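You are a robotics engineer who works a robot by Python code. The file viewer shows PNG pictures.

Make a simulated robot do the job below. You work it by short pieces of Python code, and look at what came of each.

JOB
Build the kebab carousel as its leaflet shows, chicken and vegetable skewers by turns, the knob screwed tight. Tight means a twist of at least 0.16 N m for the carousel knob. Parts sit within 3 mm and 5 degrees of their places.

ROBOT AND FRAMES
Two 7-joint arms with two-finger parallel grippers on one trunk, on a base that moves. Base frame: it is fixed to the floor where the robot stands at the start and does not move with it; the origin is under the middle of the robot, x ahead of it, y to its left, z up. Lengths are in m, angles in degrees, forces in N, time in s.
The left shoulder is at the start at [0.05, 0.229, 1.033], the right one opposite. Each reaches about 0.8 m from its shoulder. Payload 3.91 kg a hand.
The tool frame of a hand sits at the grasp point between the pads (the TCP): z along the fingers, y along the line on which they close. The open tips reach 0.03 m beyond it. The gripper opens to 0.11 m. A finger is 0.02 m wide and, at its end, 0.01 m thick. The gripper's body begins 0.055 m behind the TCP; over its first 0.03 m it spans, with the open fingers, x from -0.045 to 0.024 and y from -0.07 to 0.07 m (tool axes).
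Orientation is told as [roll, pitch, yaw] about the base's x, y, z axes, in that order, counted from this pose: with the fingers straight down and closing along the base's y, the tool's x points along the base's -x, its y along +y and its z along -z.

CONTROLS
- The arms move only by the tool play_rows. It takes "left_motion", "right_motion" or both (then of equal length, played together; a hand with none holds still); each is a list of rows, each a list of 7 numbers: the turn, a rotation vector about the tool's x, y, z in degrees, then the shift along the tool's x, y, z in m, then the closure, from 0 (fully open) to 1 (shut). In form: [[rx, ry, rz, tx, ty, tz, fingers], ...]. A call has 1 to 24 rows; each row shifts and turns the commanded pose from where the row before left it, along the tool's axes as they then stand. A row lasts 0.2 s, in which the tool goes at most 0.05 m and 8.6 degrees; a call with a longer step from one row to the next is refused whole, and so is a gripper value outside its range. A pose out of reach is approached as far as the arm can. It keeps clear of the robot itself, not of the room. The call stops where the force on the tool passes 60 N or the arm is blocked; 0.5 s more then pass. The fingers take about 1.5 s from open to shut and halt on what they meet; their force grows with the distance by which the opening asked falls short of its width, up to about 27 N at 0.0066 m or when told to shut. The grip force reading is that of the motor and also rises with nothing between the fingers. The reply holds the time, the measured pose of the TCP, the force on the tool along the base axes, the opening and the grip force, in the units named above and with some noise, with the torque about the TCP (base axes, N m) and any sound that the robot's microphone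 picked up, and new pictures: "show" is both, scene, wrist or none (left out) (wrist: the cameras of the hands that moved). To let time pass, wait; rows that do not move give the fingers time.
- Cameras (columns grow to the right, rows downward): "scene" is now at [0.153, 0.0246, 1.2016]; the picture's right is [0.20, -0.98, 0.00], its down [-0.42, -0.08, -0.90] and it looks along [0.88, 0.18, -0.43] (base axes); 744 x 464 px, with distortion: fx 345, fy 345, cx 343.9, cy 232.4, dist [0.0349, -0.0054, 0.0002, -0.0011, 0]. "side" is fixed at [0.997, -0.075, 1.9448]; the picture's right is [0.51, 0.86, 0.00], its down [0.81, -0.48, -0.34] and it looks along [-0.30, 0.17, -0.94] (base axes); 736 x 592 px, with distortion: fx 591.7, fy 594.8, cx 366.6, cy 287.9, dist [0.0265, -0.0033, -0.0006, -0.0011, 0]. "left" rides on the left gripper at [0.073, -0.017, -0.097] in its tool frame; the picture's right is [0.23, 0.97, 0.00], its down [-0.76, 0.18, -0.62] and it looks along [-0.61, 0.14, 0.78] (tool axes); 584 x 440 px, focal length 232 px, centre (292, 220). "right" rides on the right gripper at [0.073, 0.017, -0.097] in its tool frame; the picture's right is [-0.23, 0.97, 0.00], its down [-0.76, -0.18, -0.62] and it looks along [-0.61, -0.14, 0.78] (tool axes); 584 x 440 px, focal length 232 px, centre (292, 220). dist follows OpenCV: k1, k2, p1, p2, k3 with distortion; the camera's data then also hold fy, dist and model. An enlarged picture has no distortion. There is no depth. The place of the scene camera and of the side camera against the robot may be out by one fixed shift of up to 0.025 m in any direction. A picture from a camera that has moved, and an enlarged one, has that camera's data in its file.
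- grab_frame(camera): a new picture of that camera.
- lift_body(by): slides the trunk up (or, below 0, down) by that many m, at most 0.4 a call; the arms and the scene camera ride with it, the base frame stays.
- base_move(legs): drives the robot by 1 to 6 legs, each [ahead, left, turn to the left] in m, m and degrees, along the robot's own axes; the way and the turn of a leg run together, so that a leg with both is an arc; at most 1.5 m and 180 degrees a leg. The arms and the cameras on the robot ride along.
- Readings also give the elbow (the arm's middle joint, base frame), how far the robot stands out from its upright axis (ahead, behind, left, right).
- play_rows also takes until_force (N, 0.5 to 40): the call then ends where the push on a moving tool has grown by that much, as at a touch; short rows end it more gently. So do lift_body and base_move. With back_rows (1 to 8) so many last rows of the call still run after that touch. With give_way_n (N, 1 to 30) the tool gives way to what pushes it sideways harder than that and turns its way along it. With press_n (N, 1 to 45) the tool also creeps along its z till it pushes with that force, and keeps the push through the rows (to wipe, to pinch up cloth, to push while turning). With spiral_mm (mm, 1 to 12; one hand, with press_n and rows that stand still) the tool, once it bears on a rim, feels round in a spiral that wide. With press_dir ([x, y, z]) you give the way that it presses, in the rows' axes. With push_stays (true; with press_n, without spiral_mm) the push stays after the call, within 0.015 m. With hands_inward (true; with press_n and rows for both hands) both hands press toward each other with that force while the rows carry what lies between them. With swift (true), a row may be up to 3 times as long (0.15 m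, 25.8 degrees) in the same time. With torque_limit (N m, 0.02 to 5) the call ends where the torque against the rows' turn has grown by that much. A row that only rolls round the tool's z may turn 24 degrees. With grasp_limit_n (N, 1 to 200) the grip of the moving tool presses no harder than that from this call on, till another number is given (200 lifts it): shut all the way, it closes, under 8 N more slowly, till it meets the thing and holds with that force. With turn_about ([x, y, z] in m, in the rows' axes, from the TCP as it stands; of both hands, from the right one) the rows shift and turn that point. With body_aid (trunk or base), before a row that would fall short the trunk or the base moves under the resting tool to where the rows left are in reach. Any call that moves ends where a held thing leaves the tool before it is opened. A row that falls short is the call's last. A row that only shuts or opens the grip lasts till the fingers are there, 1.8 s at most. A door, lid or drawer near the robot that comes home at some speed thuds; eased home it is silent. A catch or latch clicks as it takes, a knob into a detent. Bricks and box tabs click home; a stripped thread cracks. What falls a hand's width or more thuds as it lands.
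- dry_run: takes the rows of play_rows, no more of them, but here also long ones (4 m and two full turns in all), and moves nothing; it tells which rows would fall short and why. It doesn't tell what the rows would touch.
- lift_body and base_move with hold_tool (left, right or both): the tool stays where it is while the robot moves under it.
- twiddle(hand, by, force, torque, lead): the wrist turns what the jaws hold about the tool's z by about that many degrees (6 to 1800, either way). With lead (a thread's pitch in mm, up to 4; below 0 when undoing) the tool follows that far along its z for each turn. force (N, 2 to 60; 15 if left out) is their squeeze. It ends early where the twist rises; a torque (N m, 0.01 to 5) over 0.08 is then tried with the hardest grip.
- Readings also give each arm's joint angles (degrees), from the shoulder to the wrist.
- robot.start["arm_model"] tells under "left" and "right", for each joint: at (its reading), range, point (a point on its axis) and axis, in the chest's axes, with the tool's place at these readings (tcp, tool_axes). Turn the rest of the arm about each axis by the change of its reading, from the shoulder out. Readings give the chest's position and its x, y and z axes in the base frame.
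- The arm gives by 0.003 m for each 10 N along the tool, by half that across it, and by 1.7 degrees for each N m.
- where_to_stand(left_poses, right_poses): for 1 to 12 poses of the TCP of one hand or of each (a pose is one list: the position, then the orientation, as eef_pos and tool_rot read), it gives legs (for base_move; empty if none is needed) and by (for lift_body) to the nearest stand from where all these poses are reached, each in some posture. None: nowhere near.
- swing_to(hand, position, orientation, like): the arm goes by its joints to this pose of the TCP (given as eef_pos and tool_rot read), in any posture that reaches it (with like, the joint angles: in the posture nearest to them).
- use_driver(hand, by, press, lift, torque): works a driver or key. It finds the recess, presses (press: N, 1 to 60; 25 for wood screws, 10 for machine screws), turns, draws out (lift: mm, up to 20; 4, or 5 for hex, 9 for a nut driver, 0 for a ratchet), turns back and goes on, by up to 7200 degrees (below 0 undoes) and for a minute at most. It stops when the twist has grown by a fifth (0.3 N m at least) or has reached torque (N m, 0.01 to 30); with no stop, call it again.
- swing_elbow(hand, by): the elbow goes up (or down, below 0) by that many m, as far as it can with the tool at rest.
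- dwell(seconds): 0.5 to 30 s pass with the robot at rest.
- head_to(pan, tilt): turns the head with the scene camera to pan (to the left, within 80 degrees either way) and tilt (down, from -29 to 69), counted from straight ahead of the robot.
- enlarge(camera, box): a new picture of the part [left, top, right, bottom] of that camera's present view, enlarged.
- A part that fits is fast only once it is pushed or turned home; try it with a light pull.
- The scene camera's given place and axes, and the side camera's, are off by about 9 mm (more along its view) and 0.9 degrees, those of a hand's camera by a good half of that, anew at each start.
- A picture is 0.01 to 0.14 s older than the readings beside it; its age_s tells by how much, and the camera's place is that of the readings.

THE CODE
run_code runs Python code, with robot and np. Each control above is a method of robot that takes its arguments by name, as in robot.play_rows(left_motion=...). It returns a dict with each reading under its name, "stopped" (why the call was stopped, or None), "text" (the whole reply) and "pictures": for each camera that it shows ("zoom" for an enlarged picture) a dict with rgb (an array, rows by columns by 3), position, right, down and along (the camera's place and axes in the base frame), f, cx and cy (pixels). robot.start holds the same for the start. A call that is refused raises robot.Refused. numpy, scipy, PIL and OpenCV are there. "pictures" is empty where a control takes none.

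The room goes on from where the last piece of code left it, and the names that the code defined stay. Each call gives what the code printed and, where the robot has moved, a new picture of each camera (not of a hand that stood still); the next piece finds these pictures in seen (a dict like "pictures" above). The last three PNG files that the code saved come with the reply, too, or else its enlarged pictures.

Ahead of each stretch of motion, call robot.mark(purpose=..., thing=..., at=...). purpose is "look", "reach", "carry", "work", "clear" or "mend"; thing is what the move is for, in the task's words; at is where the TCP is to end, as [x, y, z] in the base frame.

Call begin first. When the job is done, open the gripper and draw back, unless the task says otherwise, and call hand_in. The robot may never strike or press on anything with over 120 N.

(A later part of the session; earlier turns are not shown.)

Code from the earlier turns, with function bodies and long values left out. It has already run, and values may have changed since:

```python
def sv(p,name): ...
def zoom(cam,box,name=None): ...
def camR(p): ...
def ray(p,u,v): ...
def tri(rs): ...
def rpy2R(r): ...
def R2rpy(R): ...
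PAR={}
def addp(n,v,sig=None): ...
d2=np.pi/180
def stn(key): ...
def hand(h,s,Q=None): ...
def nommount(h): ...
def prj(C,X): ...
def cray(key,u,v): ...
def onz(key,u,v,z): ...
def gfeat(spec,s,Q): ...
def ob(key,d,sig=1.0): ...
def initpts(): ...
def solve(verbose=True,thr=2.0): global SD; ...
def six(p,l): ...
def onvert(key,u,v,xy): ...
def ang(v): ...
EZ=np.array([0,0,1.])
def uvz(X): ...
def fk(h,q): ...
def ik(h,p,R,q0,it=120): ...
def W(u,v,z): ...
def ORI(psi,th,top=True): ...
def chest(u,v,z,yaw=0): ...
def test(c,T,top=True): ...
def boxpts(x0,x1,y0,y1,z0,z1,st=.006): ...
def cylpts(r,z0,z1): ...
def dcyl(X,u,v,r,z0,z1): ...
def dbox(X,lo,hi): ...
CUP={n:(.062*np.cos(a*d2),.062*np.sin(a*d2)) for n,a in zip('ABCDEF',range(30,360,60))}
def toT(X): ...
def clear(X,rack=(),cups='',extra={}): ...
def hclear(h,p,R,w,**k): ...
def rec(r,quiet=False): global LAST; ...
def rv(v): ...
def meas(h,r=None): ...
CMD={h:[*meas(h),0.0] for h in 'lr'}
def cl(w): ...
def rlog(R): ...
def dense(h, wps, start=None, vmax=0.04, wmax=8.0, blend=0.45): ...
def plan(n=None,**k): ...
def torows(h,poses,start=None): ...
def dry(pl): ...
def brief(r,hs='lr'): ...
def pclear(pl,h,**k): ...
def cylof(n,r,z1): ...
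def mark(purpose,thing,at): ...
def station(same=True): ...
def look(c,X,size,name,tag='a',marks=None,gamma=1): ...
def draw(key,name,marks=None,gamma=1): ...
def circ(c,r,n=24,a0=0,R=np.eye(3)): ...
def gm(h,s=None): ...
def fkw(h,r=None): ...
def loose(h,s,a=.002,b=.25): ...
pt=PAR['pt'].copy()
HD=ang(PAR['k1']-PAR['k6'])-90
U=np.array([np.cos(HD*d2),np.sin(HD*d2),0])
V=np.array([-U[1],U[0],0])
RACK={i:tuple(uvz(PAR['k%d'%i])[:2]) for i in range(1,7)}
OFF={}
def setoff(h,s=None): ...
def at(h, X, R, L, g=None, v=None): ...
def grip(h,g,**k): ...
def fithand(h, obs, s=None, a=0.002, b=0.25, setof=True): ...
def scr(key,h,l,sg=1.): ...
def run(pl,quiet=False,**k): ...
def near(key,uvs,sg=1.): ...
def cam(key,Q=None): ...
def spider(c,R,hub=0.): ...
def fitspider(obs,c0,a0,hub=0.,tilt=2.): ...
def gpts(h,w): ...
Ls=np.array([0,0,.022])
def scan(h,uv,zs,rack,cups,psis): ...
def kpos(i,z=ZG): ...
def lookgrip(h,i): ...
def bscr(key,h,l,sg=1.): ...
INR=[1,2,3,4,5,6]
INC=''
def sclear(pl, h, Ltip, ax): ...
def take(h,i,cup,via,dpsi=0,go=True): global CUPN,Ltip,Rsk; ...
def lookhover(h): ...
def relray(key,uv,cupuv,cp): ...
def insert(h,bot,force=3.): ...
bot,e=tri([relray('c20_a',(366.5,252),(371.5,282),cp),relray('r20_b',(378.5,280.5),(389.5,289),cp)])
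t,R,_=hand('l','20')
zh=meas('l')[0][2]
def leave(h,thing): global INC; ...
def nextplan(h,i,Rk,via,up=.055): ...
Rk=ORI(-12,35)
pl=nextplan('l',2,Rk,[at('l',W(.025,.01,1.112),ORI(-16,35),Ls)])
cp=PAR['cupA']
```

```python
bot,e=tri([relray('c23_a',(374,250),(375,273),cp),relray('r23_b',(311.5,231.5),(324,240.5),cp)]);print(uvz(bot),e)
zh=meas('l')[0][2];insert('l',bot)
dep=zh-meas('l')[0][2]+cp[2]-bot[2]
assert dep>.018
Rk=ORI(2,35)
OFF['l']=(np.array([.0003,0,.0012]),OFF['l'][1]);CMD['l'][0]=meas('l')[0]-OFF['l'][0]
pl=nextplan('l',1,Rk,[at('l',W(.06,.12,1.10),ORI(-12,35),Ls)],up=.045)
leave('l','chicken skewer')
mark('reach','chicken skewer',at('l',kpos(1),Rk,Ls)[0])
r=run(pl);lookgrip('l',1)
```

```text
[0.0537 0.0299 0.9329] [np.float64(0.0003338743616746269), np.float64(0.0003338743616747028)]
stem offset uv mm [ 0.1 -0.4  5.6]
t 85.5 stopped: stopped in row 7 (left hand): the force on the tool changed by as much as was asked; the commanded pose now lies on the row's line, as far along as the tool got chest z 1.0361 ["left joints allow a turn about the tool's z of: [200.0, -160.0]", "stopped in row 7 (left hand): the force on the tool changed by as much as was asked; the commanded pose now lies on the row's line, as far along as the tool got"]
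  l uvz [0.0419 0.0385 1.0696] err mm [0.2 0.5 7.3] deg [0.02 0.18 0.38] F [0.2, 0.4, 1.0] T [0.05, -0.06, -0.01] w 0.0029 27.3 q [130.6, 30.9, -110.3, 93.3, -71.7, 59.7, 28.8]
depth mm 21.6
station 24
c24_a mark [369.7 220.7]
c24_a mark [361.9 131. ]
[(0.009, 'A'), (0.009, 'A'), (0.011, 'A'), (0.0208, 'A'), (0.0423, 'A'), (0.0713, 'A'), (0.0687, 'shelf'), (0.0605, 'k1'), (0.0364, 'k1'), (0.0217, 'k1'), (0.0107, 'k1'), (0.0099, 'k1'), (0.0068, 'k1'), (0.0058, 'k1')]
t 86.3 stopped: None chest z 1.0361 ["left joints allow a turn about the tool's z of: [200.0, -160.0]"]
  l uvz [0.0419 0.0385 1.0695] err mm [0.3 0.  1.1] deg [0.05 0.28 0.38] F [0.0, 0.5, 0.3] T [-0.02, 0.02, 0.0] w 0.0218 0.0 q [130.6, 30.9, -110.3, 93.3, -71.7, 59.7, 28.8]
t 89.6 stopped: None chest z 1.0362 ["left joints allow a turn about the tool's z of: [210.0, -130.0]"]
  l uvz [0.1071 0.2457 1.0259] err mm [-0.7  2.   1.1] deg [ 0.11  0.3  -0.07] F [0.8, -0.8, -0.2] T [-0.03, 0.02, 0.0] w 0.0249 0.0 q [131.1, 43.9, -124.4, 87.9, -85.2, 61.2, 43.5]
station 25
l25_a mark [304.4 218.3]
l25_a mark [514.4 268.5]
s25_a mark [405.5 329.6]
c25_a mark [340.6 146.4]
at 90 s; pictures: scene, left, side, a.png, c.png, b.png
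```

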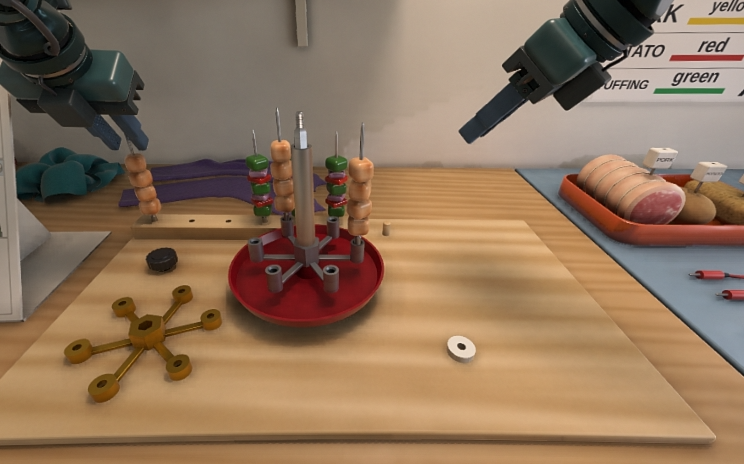

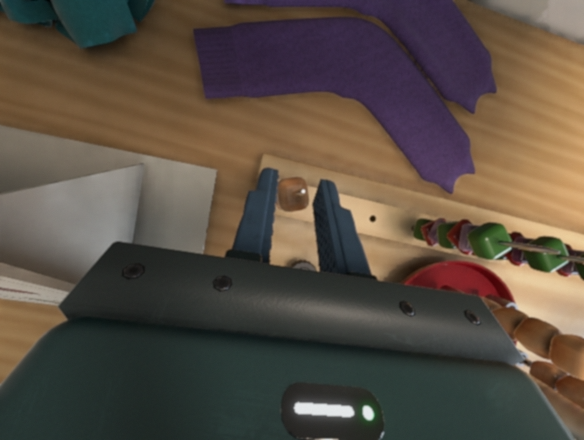

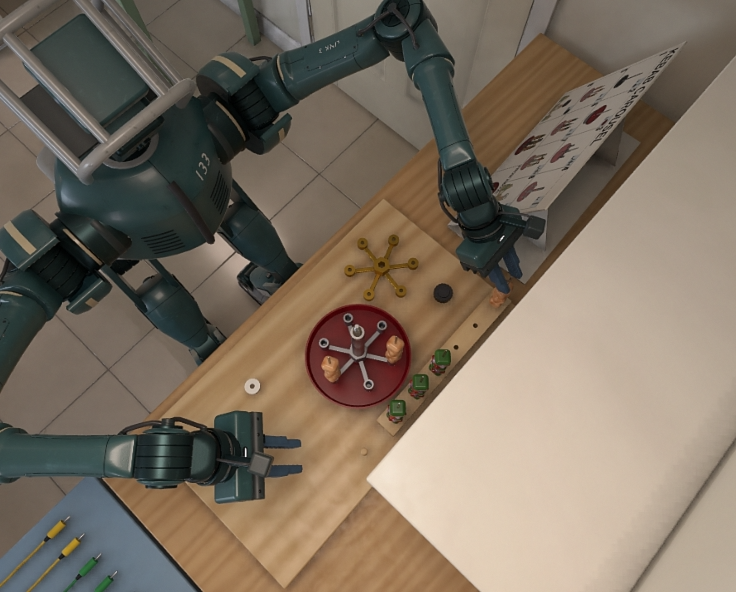

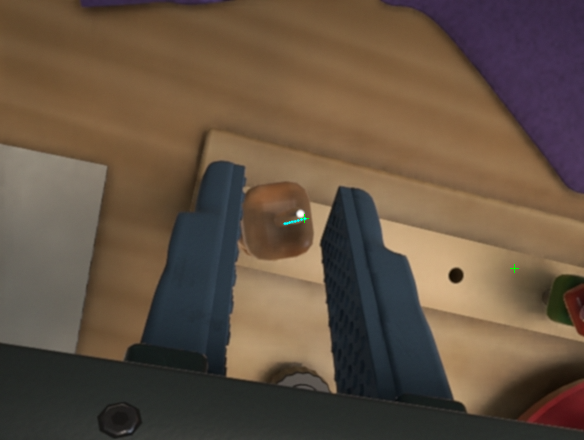

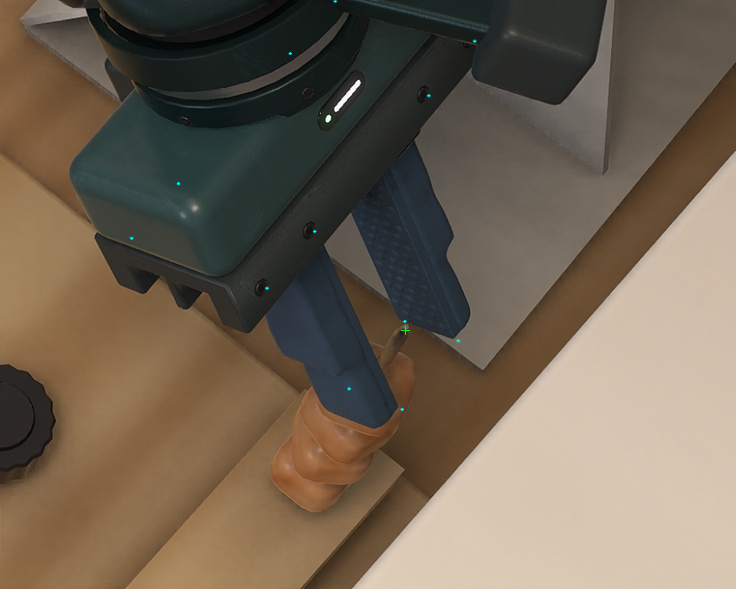

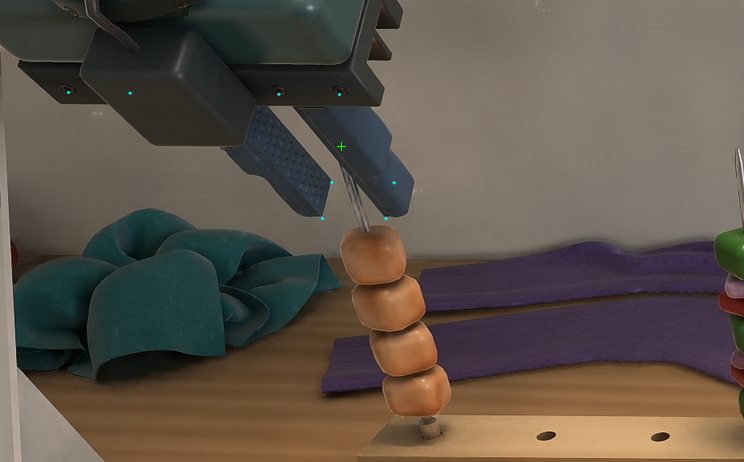

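```python
fithand('l',scr('s25_a','l',[None,(423,94.5),(309,230.5),(261,288)])+bscr('c25_a','l',[(68.5,89.5),None,(279.5,90.5),(340,91)])+near('l25_a',[(300.5,214)]))
take('l',1,'C',[(.07,.2),(-.03,.08)],dpsi=-30)
cp=PAR['cupC'];look('r',cp+EZ*.01,.15,'d.png',tag='b',marks=[np.array([PAR['cup'+n] for n in 'ABCDEF'])])
```

```text
k1 fit [-0.5539 -1.4169  1.1776] [0.0858 0.0393 0.066 ] res [ 0.4 -0.1  0.2 -0.   0.5 -0.6 -0.4 -0.4  0.1  0.6  0.5  0.6 -0.7 -0.4]
OFF l [-1.222   0.5981  2.2563] [ 0.2002  0.3379 -0.008 ]
tip in tool [0.0108 0.0011 0.0088]
19 rows; hand (0.0164, 'leaf', 0) skewer ([(0.0051, 'cupC', 18)], [(0.0292, 'board', 3)])
t 90.4 stopped: None chest z 1.0362 ["left joints allow a turn about the tool's z of: [210.0, -130.0]"]
  l uvz [0.1072 0.2437 1.0269] err mm [-0.4  1.2  2.1] deg [ 0.11  0.3  -0.07] F [-0.6, 0.6, 0.8] T [0.07, 0.02, -0.01] w 0.0026 26.9 q [131.1, 43.7, -124.3, 88.0, -85.3, 61.2, 43.8]
t 94.5 stopped: None chest z 1.0359 ["left joints allow a turn about the tool's z of: [220.0, -140.0]"]
  l uvz [-0.0648  0.0347  1.098 ] err mm [ 0.6 -1.2  2.6] deg [0.01 0.26 0.07] F [0.6, -0.6, -0.8] T [-0.02, 0.03, -0.01] w 0.0026 26.7 q [143.8, 36.2, -108.9, 112.8, -70.8, 63.7, 47.4]
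station 26
l26_a mark [300.4 222.3]
s26_a mark [386.5 311.5]
s26_a mark [406.2 497.1]
c26_a mark [381.  286.5]
at 95 s; pictures: scene, left, side, c.png, b.png, d.png
```

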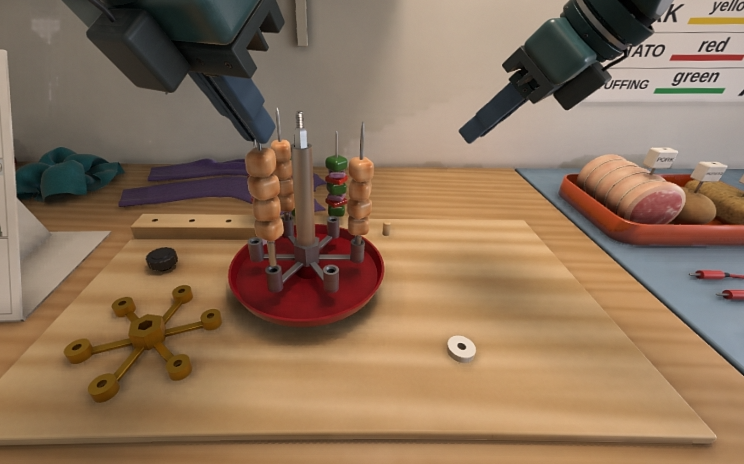

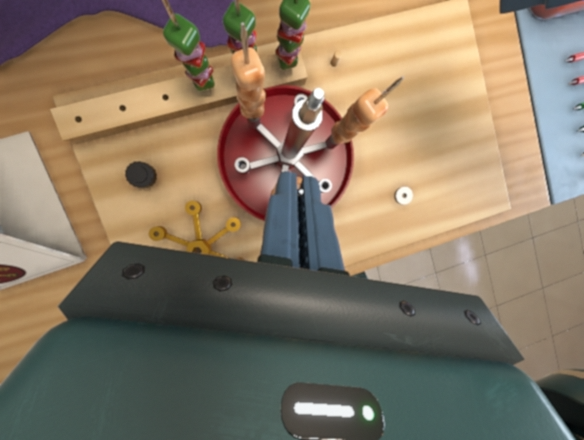

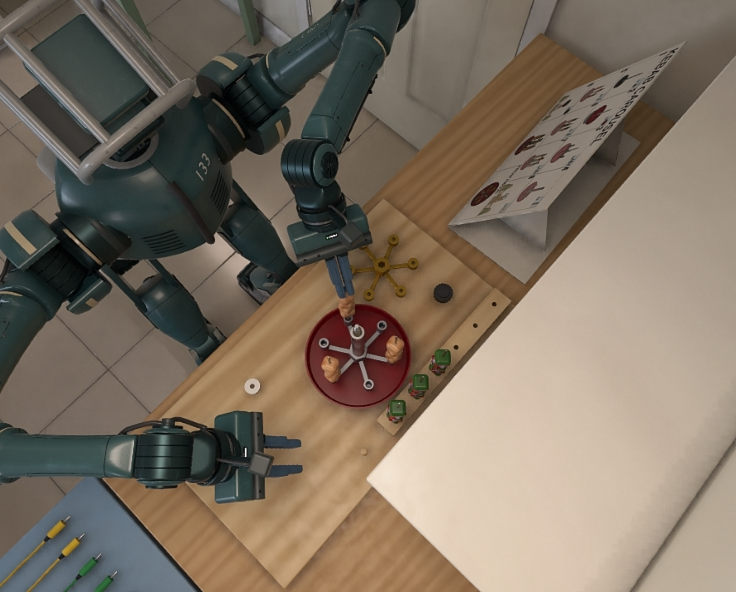

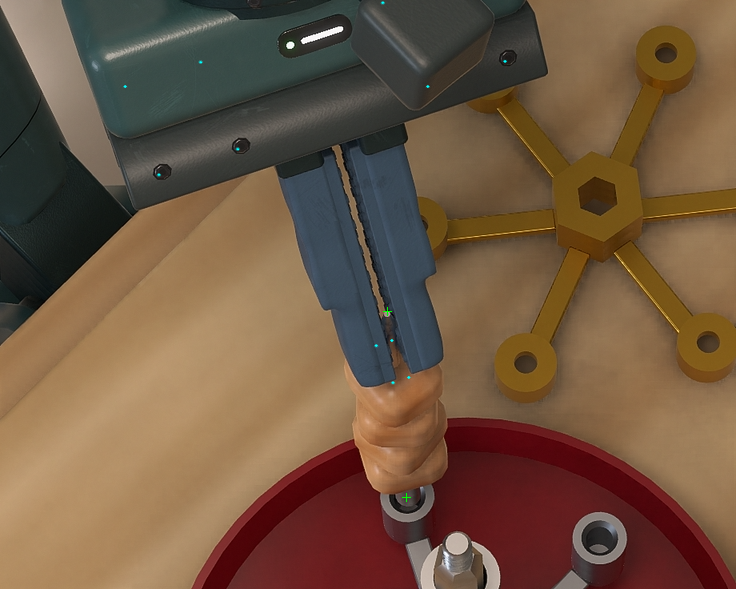

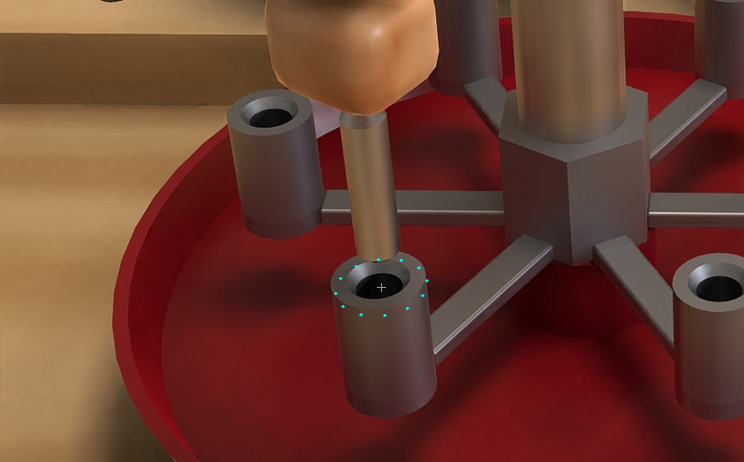

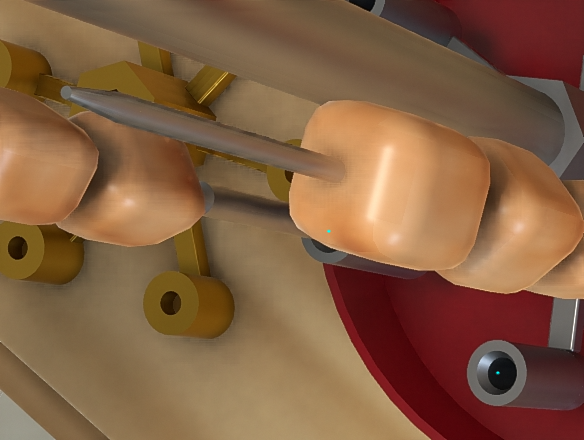

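```python
bot,e=tri([relray('c26_a',(377,246),(379,280),cp),relray('s26_a',(407,493.5),(406.5,498),cp)]);print(uvz(bot),e)
zh=meas('l')[0][2];insert('l',bot)
dep=zh-meas('l')[0][2]+cp[2]-bot[2]
assert dep>.018
Rk=ORI(-36,36)
OFF['l']=(np.array([.0003,0,.0012]),OFF['l'][1]);CMD['l'][0]=meas('l')[0]-OFF['l'][0]
pl=nextplan('l',4,Rk,[at('l',W(.02,.095,1.10),ORI(-33,35),Ls)],up=.048)
leave('l','chicken skewer')
mark('reach','vegetable skewer',at('l',kpos(4),Rk,Ls)[0])
r=run(pl);lookgrip('l',4)
```

```text
[-0.053   0.0303  0.9346] [np.float64(3.806012044362424e-05), np.float64(3.806012044367893e-05)]
stem offset uv mm [ 0.8 -0.2  7.2]
t 96.6 stopped: stopped in row 8 (left hand): the force on the tool changed by as much as was asked; the commanded pose now lies on the row's line, as far along as the tool got chest z 1.0359 ["left joints allow a turn about the tool's z of: [220.0, -140.0]", "stopped in row 8 (left hand): the force on the tool changed by as much as was asked; the commanded pose now lies on the row's line, as far along as the tool got"]
  l uvz [-0.0649  0.0357  1.0714] err mm [ 1.1 -0.3 11.3] deg [-0.01  0.17 -0.03] F [0.5, 0.0, 0.9] T [-0.03, 0.01, -0.03] w 0.0026 27.4 q [142.1, 36.9, -110.5, 116.5, -74.9, 60.9, 50.7]
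depth mm 19.4
station 27
c27_a mark [367.3 221.6]
c27_a mark [357.  136.8]
[(0.008, 'C'), (0.0081, 'C'), (0.0129, 'C'), (0.0205, 'C'), (0.0396, 'C'), (0.0553, 'A'), (0.0388, 'A'), (0.0345, 'A'), (0.0248, 'k4'), (0.0111, 'k4'), (0.01, 'k4'), (0.0068, 'k4'), (0.0057, 'k4')]
t 97.6 stopped: None chest z 1.0359 ["left joints allow a turn about the tool's z of: [220.0, -140.0]"]
  l uvz [-0.065   0.0357  1.0712] err mm [0.2 0.  1. ] deg [-0.01  0.17 -0.03] F [-0.2, -0.9, 0.1] T [0.02, -0.02, -0.02] w 0.022 0.2 q [142.1, 36.8, -110.5, 116.5, -74.9, 60.9, 50.8]
t 100.6 stopped: None chest z 1.036 ["left joints allow a turn about the tool's z of: [180.0, -180.0]"]
  l uvz [0.1092 0.0854 1.0245] err mm [-0.1  1.1 -0.1] deg [0.12 0.36 0.33] F [0.9, 0.4, -0.2] T [-0.01, 0.0, 0.03] w 0.0248 0.0 q [119.8, 33.6, -109.6, 82.4, -72.0, 55.9, 11.2]
station 28
l28_a mark [ 88.1 318.6]
l28_a mark [305.2 216.9]
l28_a mark [504.6 122.8]
s28_a mark [380.  344.3]
c28_a mark [358.1 145.7]
at 101 s; pictures: scene, left, side, a.png, c.png, b.png
```

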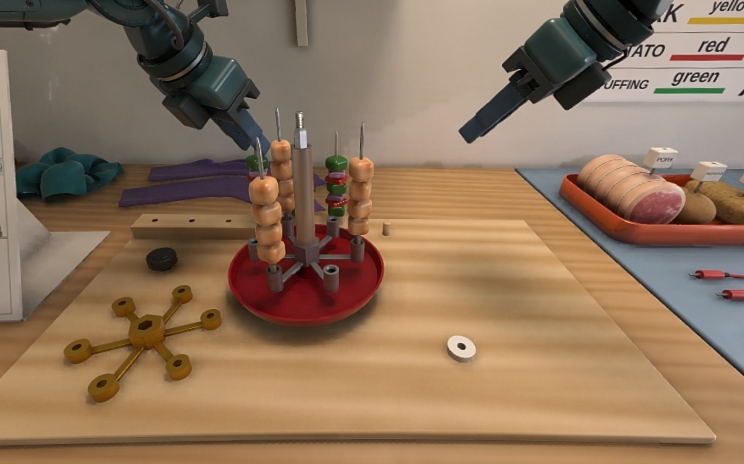

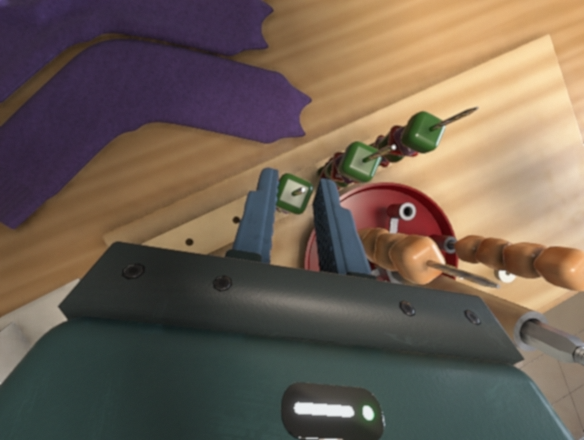

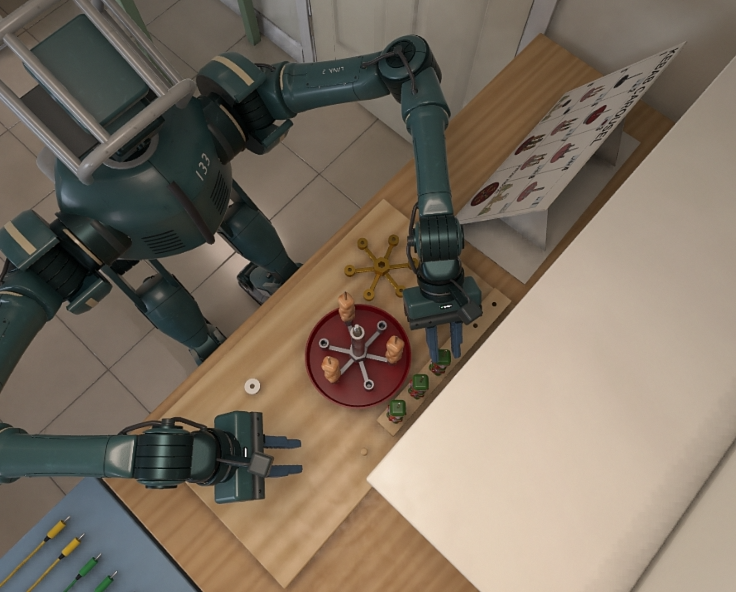

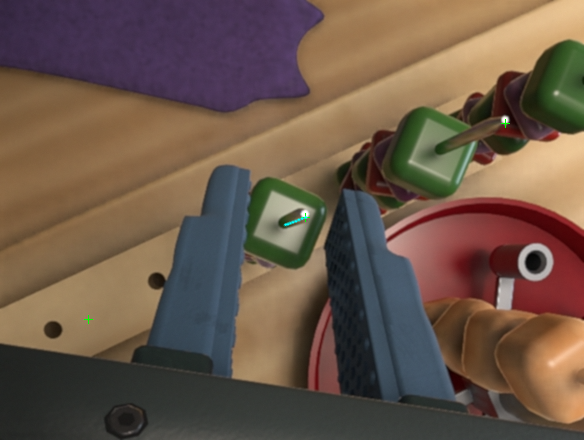

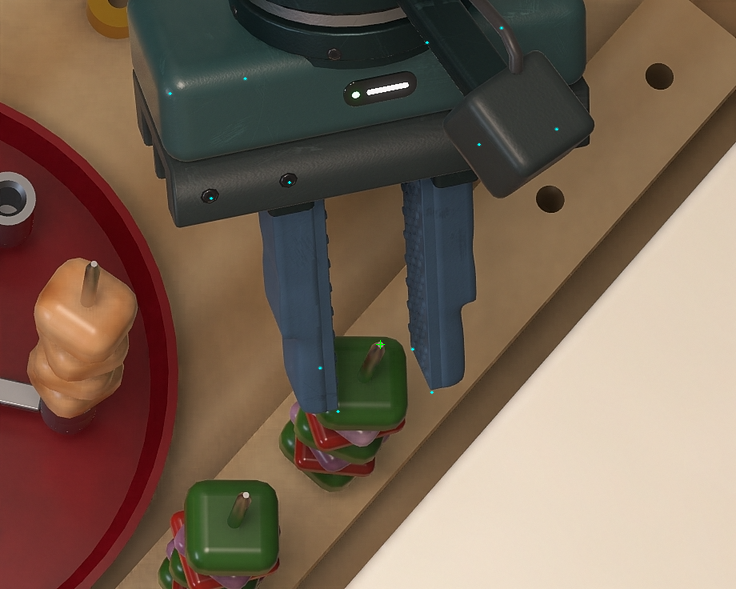

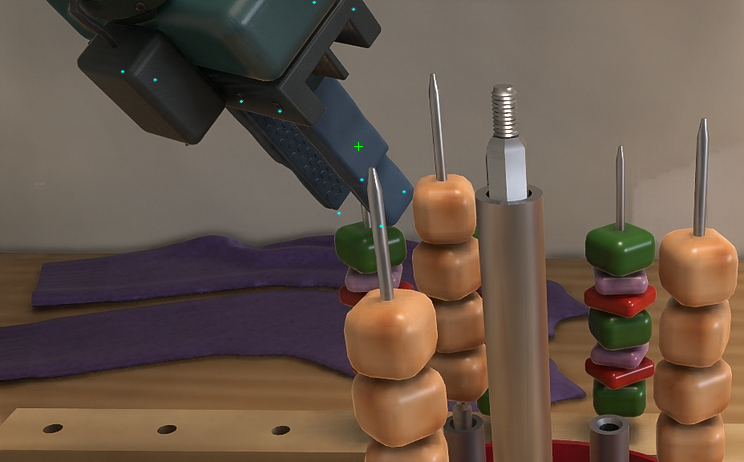

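```python
for n,uv in (('A',(433,73)),('C',(372.5,169)),('E',(703,119))): print(n,uvz(onvert('c28_a',*uv,PAR['cup'+n])))
print(uvz(tri([cray('c28_a',433,73),cray('s28_a',93.5,264)])[0]))
fithand('l',scr('s28_a','l',[None,None,(288,180.5),(210,196)])+bscr('c28_a','l',[None,None,(238.5,98),(277.5,108)])+near('l28_a',[(304,214),(505.5,120.5)]))
take('l',4,'B',[(.085,.10),(.02,.10)],dpsi=-14)
cp=PAR['cupB'];look('s',cp+EZ*.01,.15,'d.png',tag='b')
```

```text
A [0.0536 0.0306 1.0719]
C [-0.0537  0.0303  1.0716]
E [-0.0002 -0.0618  1.0716]
[0.0541 0.0304 1.0717]
k4 k5 fit [-0.6951  0.2178  0.7133] [0.2093 0.2601 0.0161] res [ 0.4 -0.5  0.1 -0.2  0.8  0.5  0.4  0.2  1.2  0.1 -1.2 -0.2]
OFF l [-0.8277  1.3262  0.6149] [0.3328 0.6244 0.3488]
tip in tool [0.0123 0.001  0.0076]
14 rows; hand (0.02, 'A', 0) skewer ([(0.0052, 'cupB', 13)], [(0.0185, 'k5', 3)])
t 101.4 stopped: None chest z 1.036 ["left joints allow a turn about the tool's z of: [180.0, -180.0]"]
  l uvz [0.1092 0.0855 1.0246] err mm [-0.1  1.2  0. ] deg [0.12 0.36 0.33] F [-0.1, 0.6, 0.0] T [-0.02, -0.01, 0.03] w 0.0027 26.7 q [119.9, 33.6, -109.6, 82.4, -72.0, 55.9, 11.2]
t 104.4 stopped: None chest z 1.0353 ["left joints allow a turn about the tool's z of: [180.0, -190.0]"]
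  l uvz [-0.0069  0.0697  1.0949] err mm [ 2.3 -0.6 -0.2] deg [-0.16  0.22  0.27] F [0.4, -0.4, -0.1] T [0.01, 0.04, 0.01] w 0.0027 27.0 q [130.2, 43.3, -102.9, 100.2, -63.2, 63.9, 7.4]
station 29
l29_a mark [305.8 227.3]
s29_a mark [372.9 310.5]
s29_a mark [358.2 489. ]
c29_a mark [382.8 285.2]
at 104 s; pictures: scene, left, side, c.png, b.png, d.png
```

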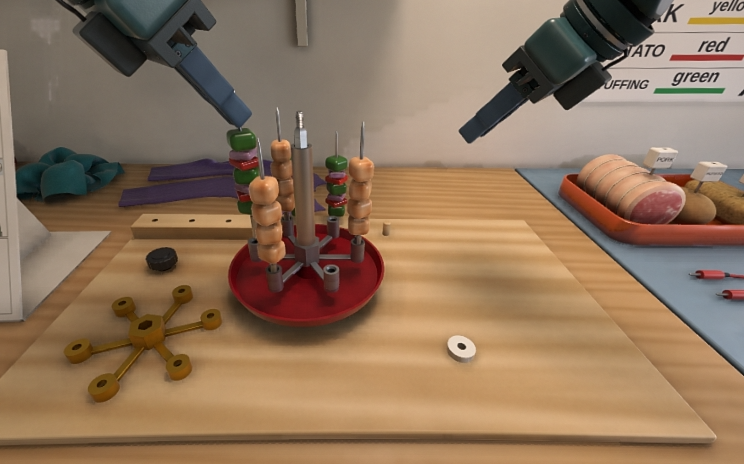

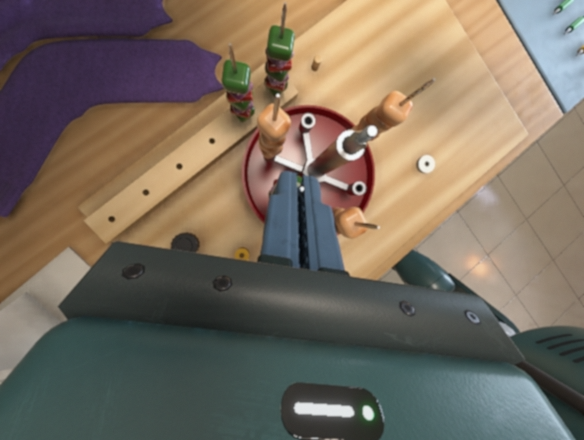

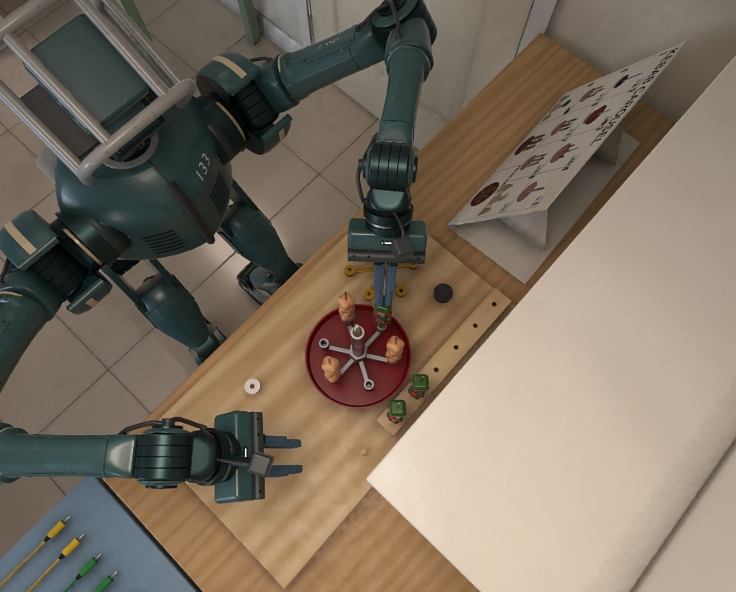

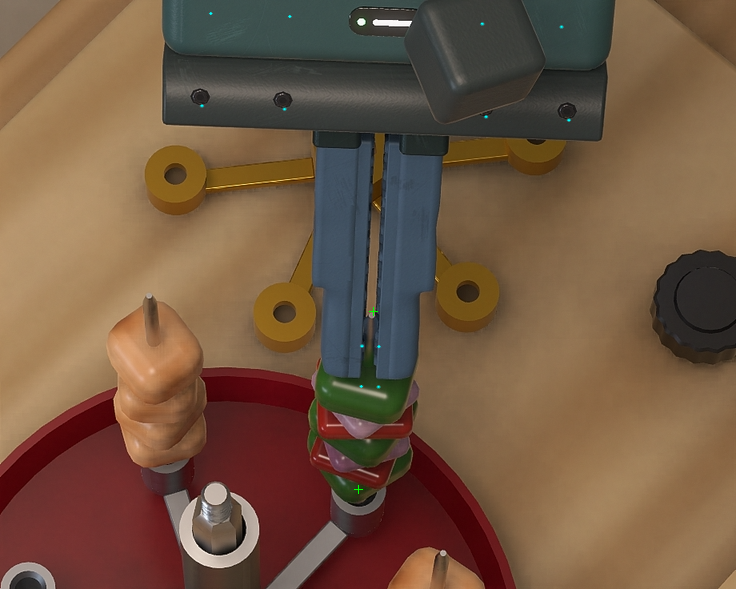

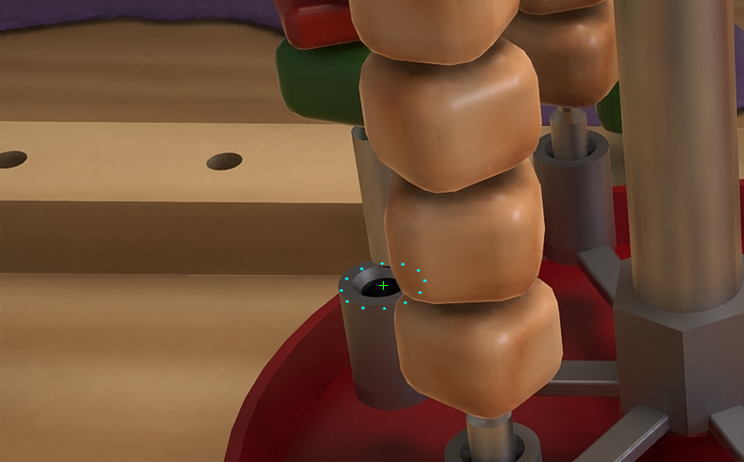

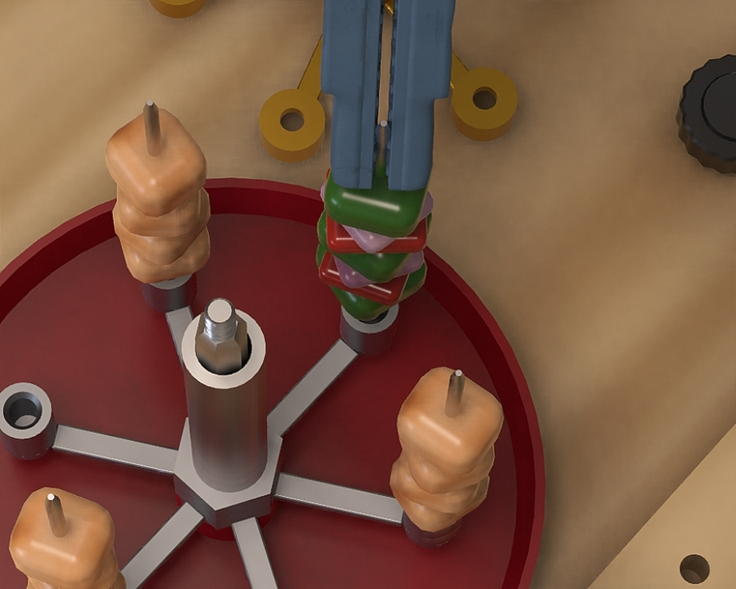

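```python
look('r',cp+EZ*.01,.15,'d.png',tag='b',marks=[np.array([PAR['cup'+n] for n in 'ABCDEF'])],gamma=.7)
```

```text
at 104 s; pictures: d.png
```

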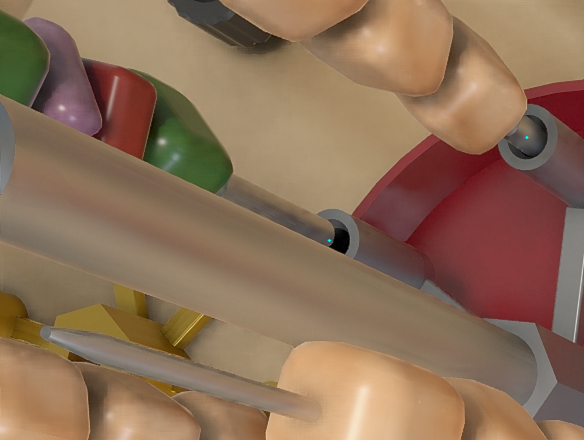

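```python
bot,e=tri([relray('c29_a',(388.5,253),(381.5,284),cp),relray('r29_b',(322,230),(331.5,238.5),cp)]);print(uvz(bot),e)
zh=meas('l')[0][2];insert('l',bot)
dep=zh-meas('l')[0][2]+cp[2]-bot[2]
bc=np.mean([PAR['b%d'%i] for i in range(6)],0);ba=np.mean([(ang(PAR['b%d'%i]-bc)-HD)%60 for i in range(6)]);print(uvz(bc),ba)
print('arm top',onvert('c0_brass',350,317.5,bc+(PAR['b0']-bc)*.0143/.062),'hub bottom',onvert('c0_brass',382,330,bc+rv(EZ*30*d2)@(PAR['b0']-bc)*.0165/.062),PAR['bh'])
assert dep>.017
def clear(X,rack=(),cups='',extra={}):
    X=toT(X);o={'shelf':dbox(X,(.163,-.155,1.222),(.5,1,1.25)),'post':dcyl(X,0,0,.007,.86,1.08),'board':X[:,2].min()-.862}
    o['leaf']=min(dbox(X,(-.057+.153*s,.32,.86),(.2,.8,.86+.257*(s+.1))) for s in np.arange(0,1,.1))
    for i in rack:o['k%d'%i]=min(dcyl(X,*RACK[i],.002,.86,1.027),dcyl(X,*RACK[i],.02,.896,.99))
    for c in cups:o[c]=min(dcyl(X,*CUP[c],.002,.9,1.072),dcyl(X,*CUP[c],.02,.94,1.035))
    for n,a in extra.items():o[n]=dcyl(X,*a)
    k=min(o,key=o.get);return round(float(o[k]),4),k
OFF['l']=(np.array([.0003,0,.0005]),rv(np.array([0,.35,.2])*d2));CMD['l'][0]=meas('l')[0]-OFF['l'][0]
t,R=meas('r');OFF['r']=(t-CMD['r'][0],R@CMD['r'][1].T);print(OFF['r'][0])
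Rb=ORI(ba-90,25);gb=np.r_[bc[:2],.882]
Rk=ORI(38,38)
g=CMD['l'][2];CMD['l'][2]=cl(.022);p0=CMD['l'][0]
pl=plan(blend=.55,vmax=.034,l=[(p0-CMD['l'][1][:,2]*.04,None,None,.025),at('l',W(-.07,.165,1.05),Rb,Ls,cl(.044)),at('l',gb+EZ*.035,Rb,Ls)],
   r=[at('r',kpos(6)-Rk[:,2]*.04,Rk,Ls),at('r',kpos(6),Rk,Ls,None,.018)]);CMD['l'][2]=g
for h in 'lr':
    a=[hclear(h,p+OFF[h][0],R,.11*(1-g),rack=INR,cups=INC+CUPN,extra={'dish':(0,0,.096,.86,.894)}) for p,R,g in pl[h]];print(a)
d=dry(pl)
```

```text
[0.0016 0.0593 0.9335] [np.float64(0.0004395364631456552), np.float64(0.0004395364631455672)]
stem offset uv mm [ 1.6 -2.1  6.1]
t 106.4 stopped: stopped in row 7 (left hand): the force on the tool changed by as much as was asked; the commanded pose now lies on the row's line, as far along as the tool got chest z 1.0353 ["left joints allow a turn about the tool's z of: [180.0, -190.0]", "stopped in row 7 (left hand): the force on the tool changed by as much as was asked; the commanded pose now lies on the row's line, as far along as the tool got"]
  l uvz [-0.0107  0.0733  1.068 ] err mm [-0.2  0.2  7. ] deg [-0.02  0.    0.25] F [-0.3, -0.7, 1.7] T [-0.15, -0.08, 0.01] w 0.0027 27.3 q [128.3, 45.2, -104.1, 104.2, -66.4, 61.0, 8.9]
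depth mm 20.8
station 30
c30_a mark [367.7 222.2]
c30_a mark [354.6 134.7]
[-0.0896  0.1613  0.874 ] 49.3523997340022
arm top [0.6169 0.1618 0.8656] hub bottom [0.618  0.1531 0.862 ] [0.6312 0.163  0.8821]
[-0.0041 -0.0011 -0.0041]
[(0.0041, 'B'), (0.0081, 'B'), (0.0153, 'B'), (0.0381, 'B'), (0.0561, 'B'), (0.0747, 'C'), (0.0843, 'C'), (0.0858, 'C'), (0.0866, 'C'), (0.0616, 'board'), (0.0454, 'board'), (0.0435, 'board')]
[(0.0929, 'shelf'), (0.0805, 'shelf'), (0.0638, 'shelf'), (0.0508, 'E'), (0.028, 'E'), (0.0164, 'E'), (0.0105, 'k6'), (0.01, 'k6'), (0.0063, 'k6'), (0.0054, 'k6'), (0.0054, 'k6'), (0.0054, 'k6')]
12 rows; every row is in reach
at 106 s; pictures: scene, left, side, b.png
```

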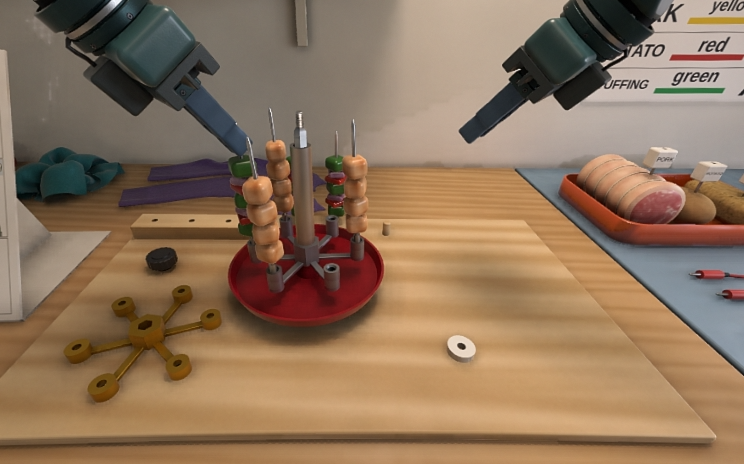

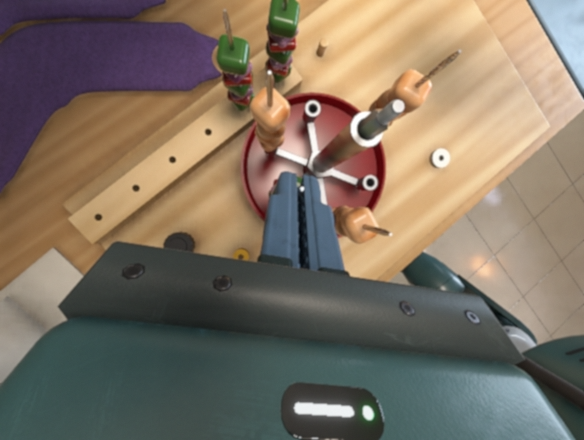

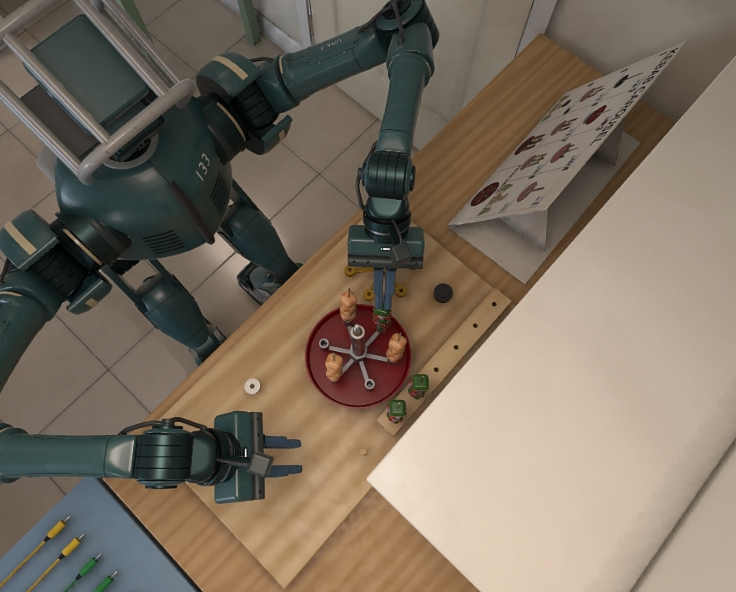

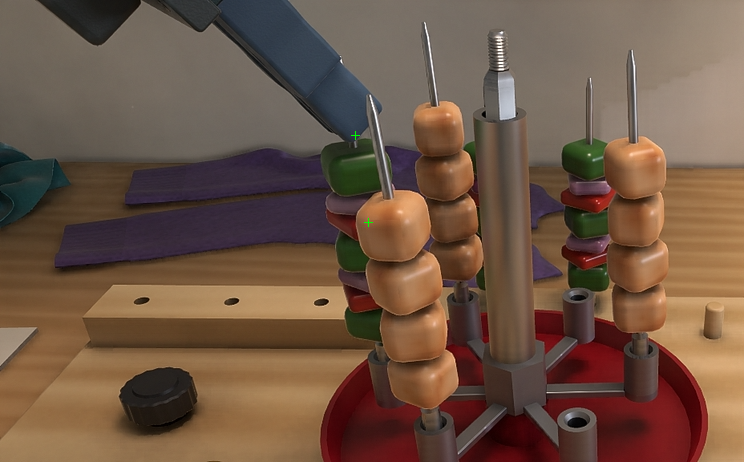

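```python
leave('l','vegetable skewer')
station()
TIP={n:np.r_[PAR['cup'+n][:2],1.0717] for n in 'ABCDEF'}
look('c',W(0,0,.99),.36,'b.png',marks=[np.array(list(TIP.values()))])
look('s',W(0,0,1.03),.22,'c.png',marks=[np.array(list(TIP.values())),pt])
```

```text
t 107.2 stopped: None chest z 1.0353 ["left joints allow a turn about the tool's z of: [180.0, -190.0]"]
  l uvz [-0.0108  0.0734  1.068 ] err mm [0.2 0.1 0.5] deg [-0.02  0.    0.25] F [0.9, -0.1, 0.2] T [0.0, 0.0, -0.01] w 0.0218 0.2 q [128.2, 45.4, -104.1, 104.2, -66.3, 61.1, 8.7]
station 31
s31_a mark [369.1 252.4]
at 108 s; pictures: scene, left, side, b.png, c.png
```

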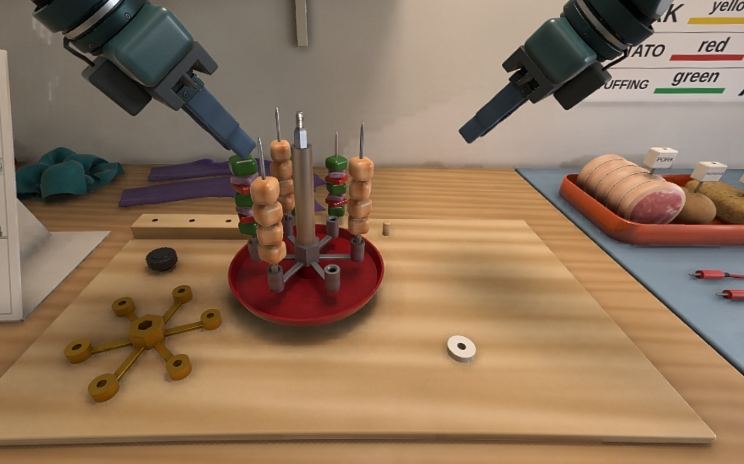

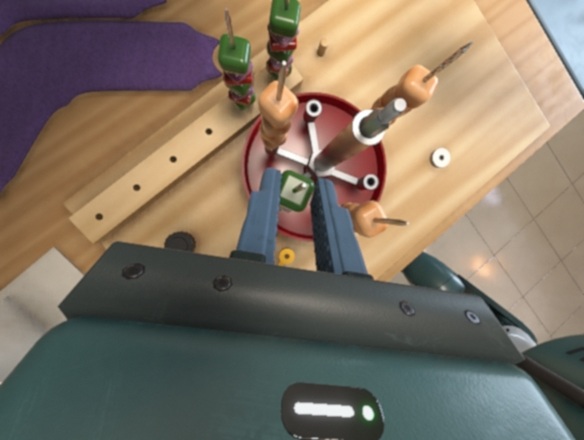

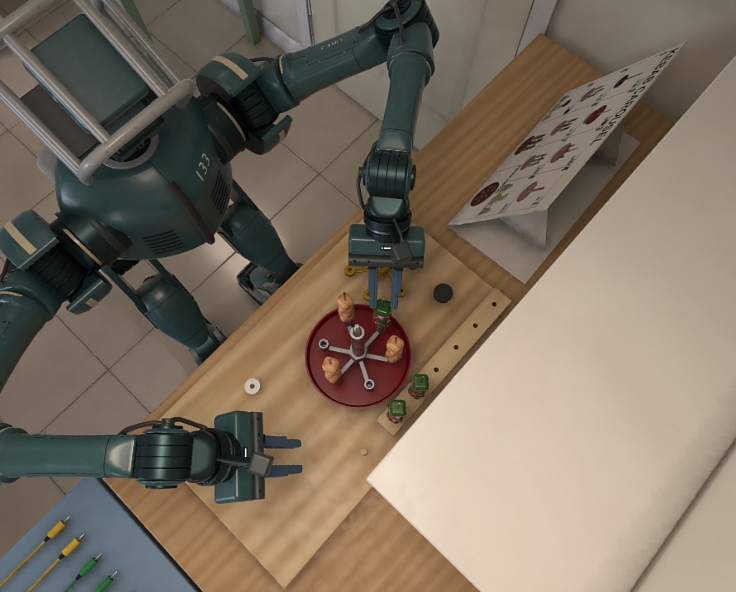

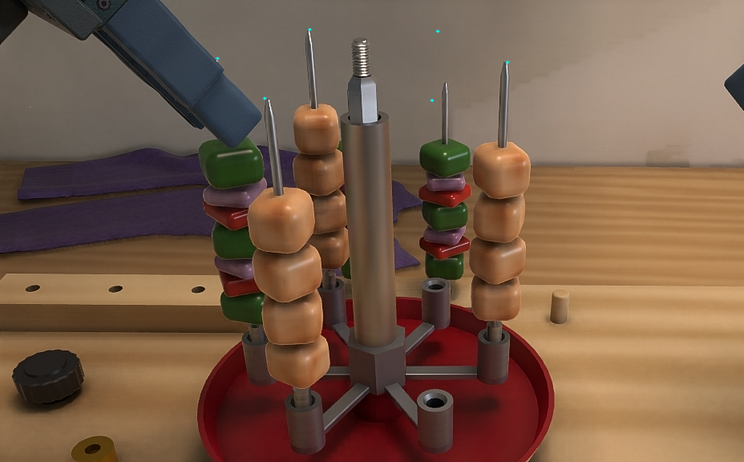

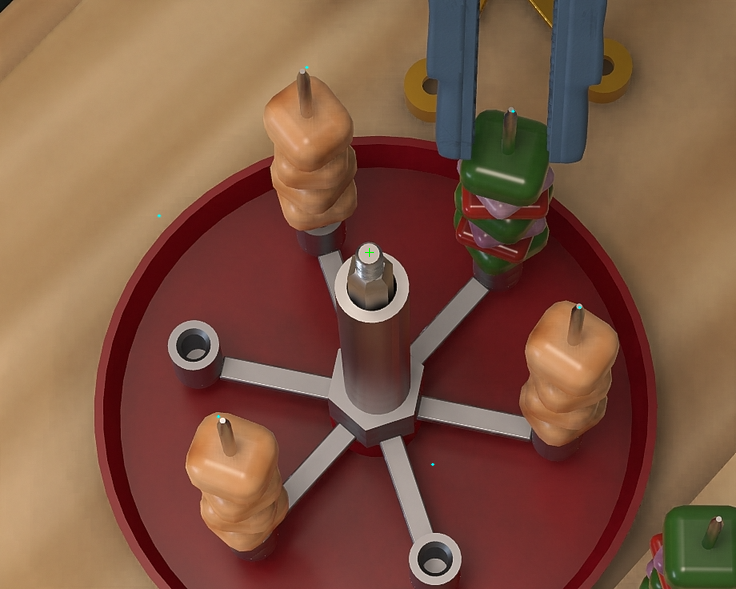

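```python
for n,uv in (('D',(193.5,346)),('F',(435,559))):
    q=onz('s31_a',*uv,.9273);print(uvz(q),uvz(PAR['cup'+n]));PAR['cup'+n]=q
mark('reach','vegetable skewer',at('r',kpos(6),Rk,Ls)[0])
r=run(pl);lookgrip('r',6)
```

```text
[-0.0528 -0.0326  0.9273] [-0.0539 -0.0315  0.9271]
[ 0.0542 -0.0306  0.9273] [ 0.0535 -0.0316  0.9271]
t 110.4 stopped: None chest z 1.0362 ["left joints allow a turn about the tool's z of: [190.0, -150.0]", "right joints allow a turn about the tool's z of: [180.0, -190.0]"]
  l uvz [-0.0962  0.1661  0.9366] err mm [ 1.  -1.   0.2] deg [ 0.08  0.31 -0.21] F [0.2, -0.6, 0.5] T [-0.03, 0.0, 0.02] w 0.0448 0.0 q [127.1, 66.0, -115.5, 129.5, -82.3, 64.3, 21.1]
  r uvz [ 0.1101 -0.0413  1.0274] err mm [-4.   1.3 -2. ] deg [ 0.53 -0.43  0.03] F [0.1, 0.1, -1.0] T [-0.02, 0.02, -0.01] w 0.0242 0.0 q [123.0, 16.5, -115.6, 76.0, -65.9, 47.9, 16.8]
station 32
r32_a mark [ 91.9 117.3]
r32_a mark [286.4 217.4]
s32_a mark [411.  306.4]
c32_a mark [373.3 145.1]
at 110 s; pictures: scene, right, left, side, a.png, c.png, b.png
```

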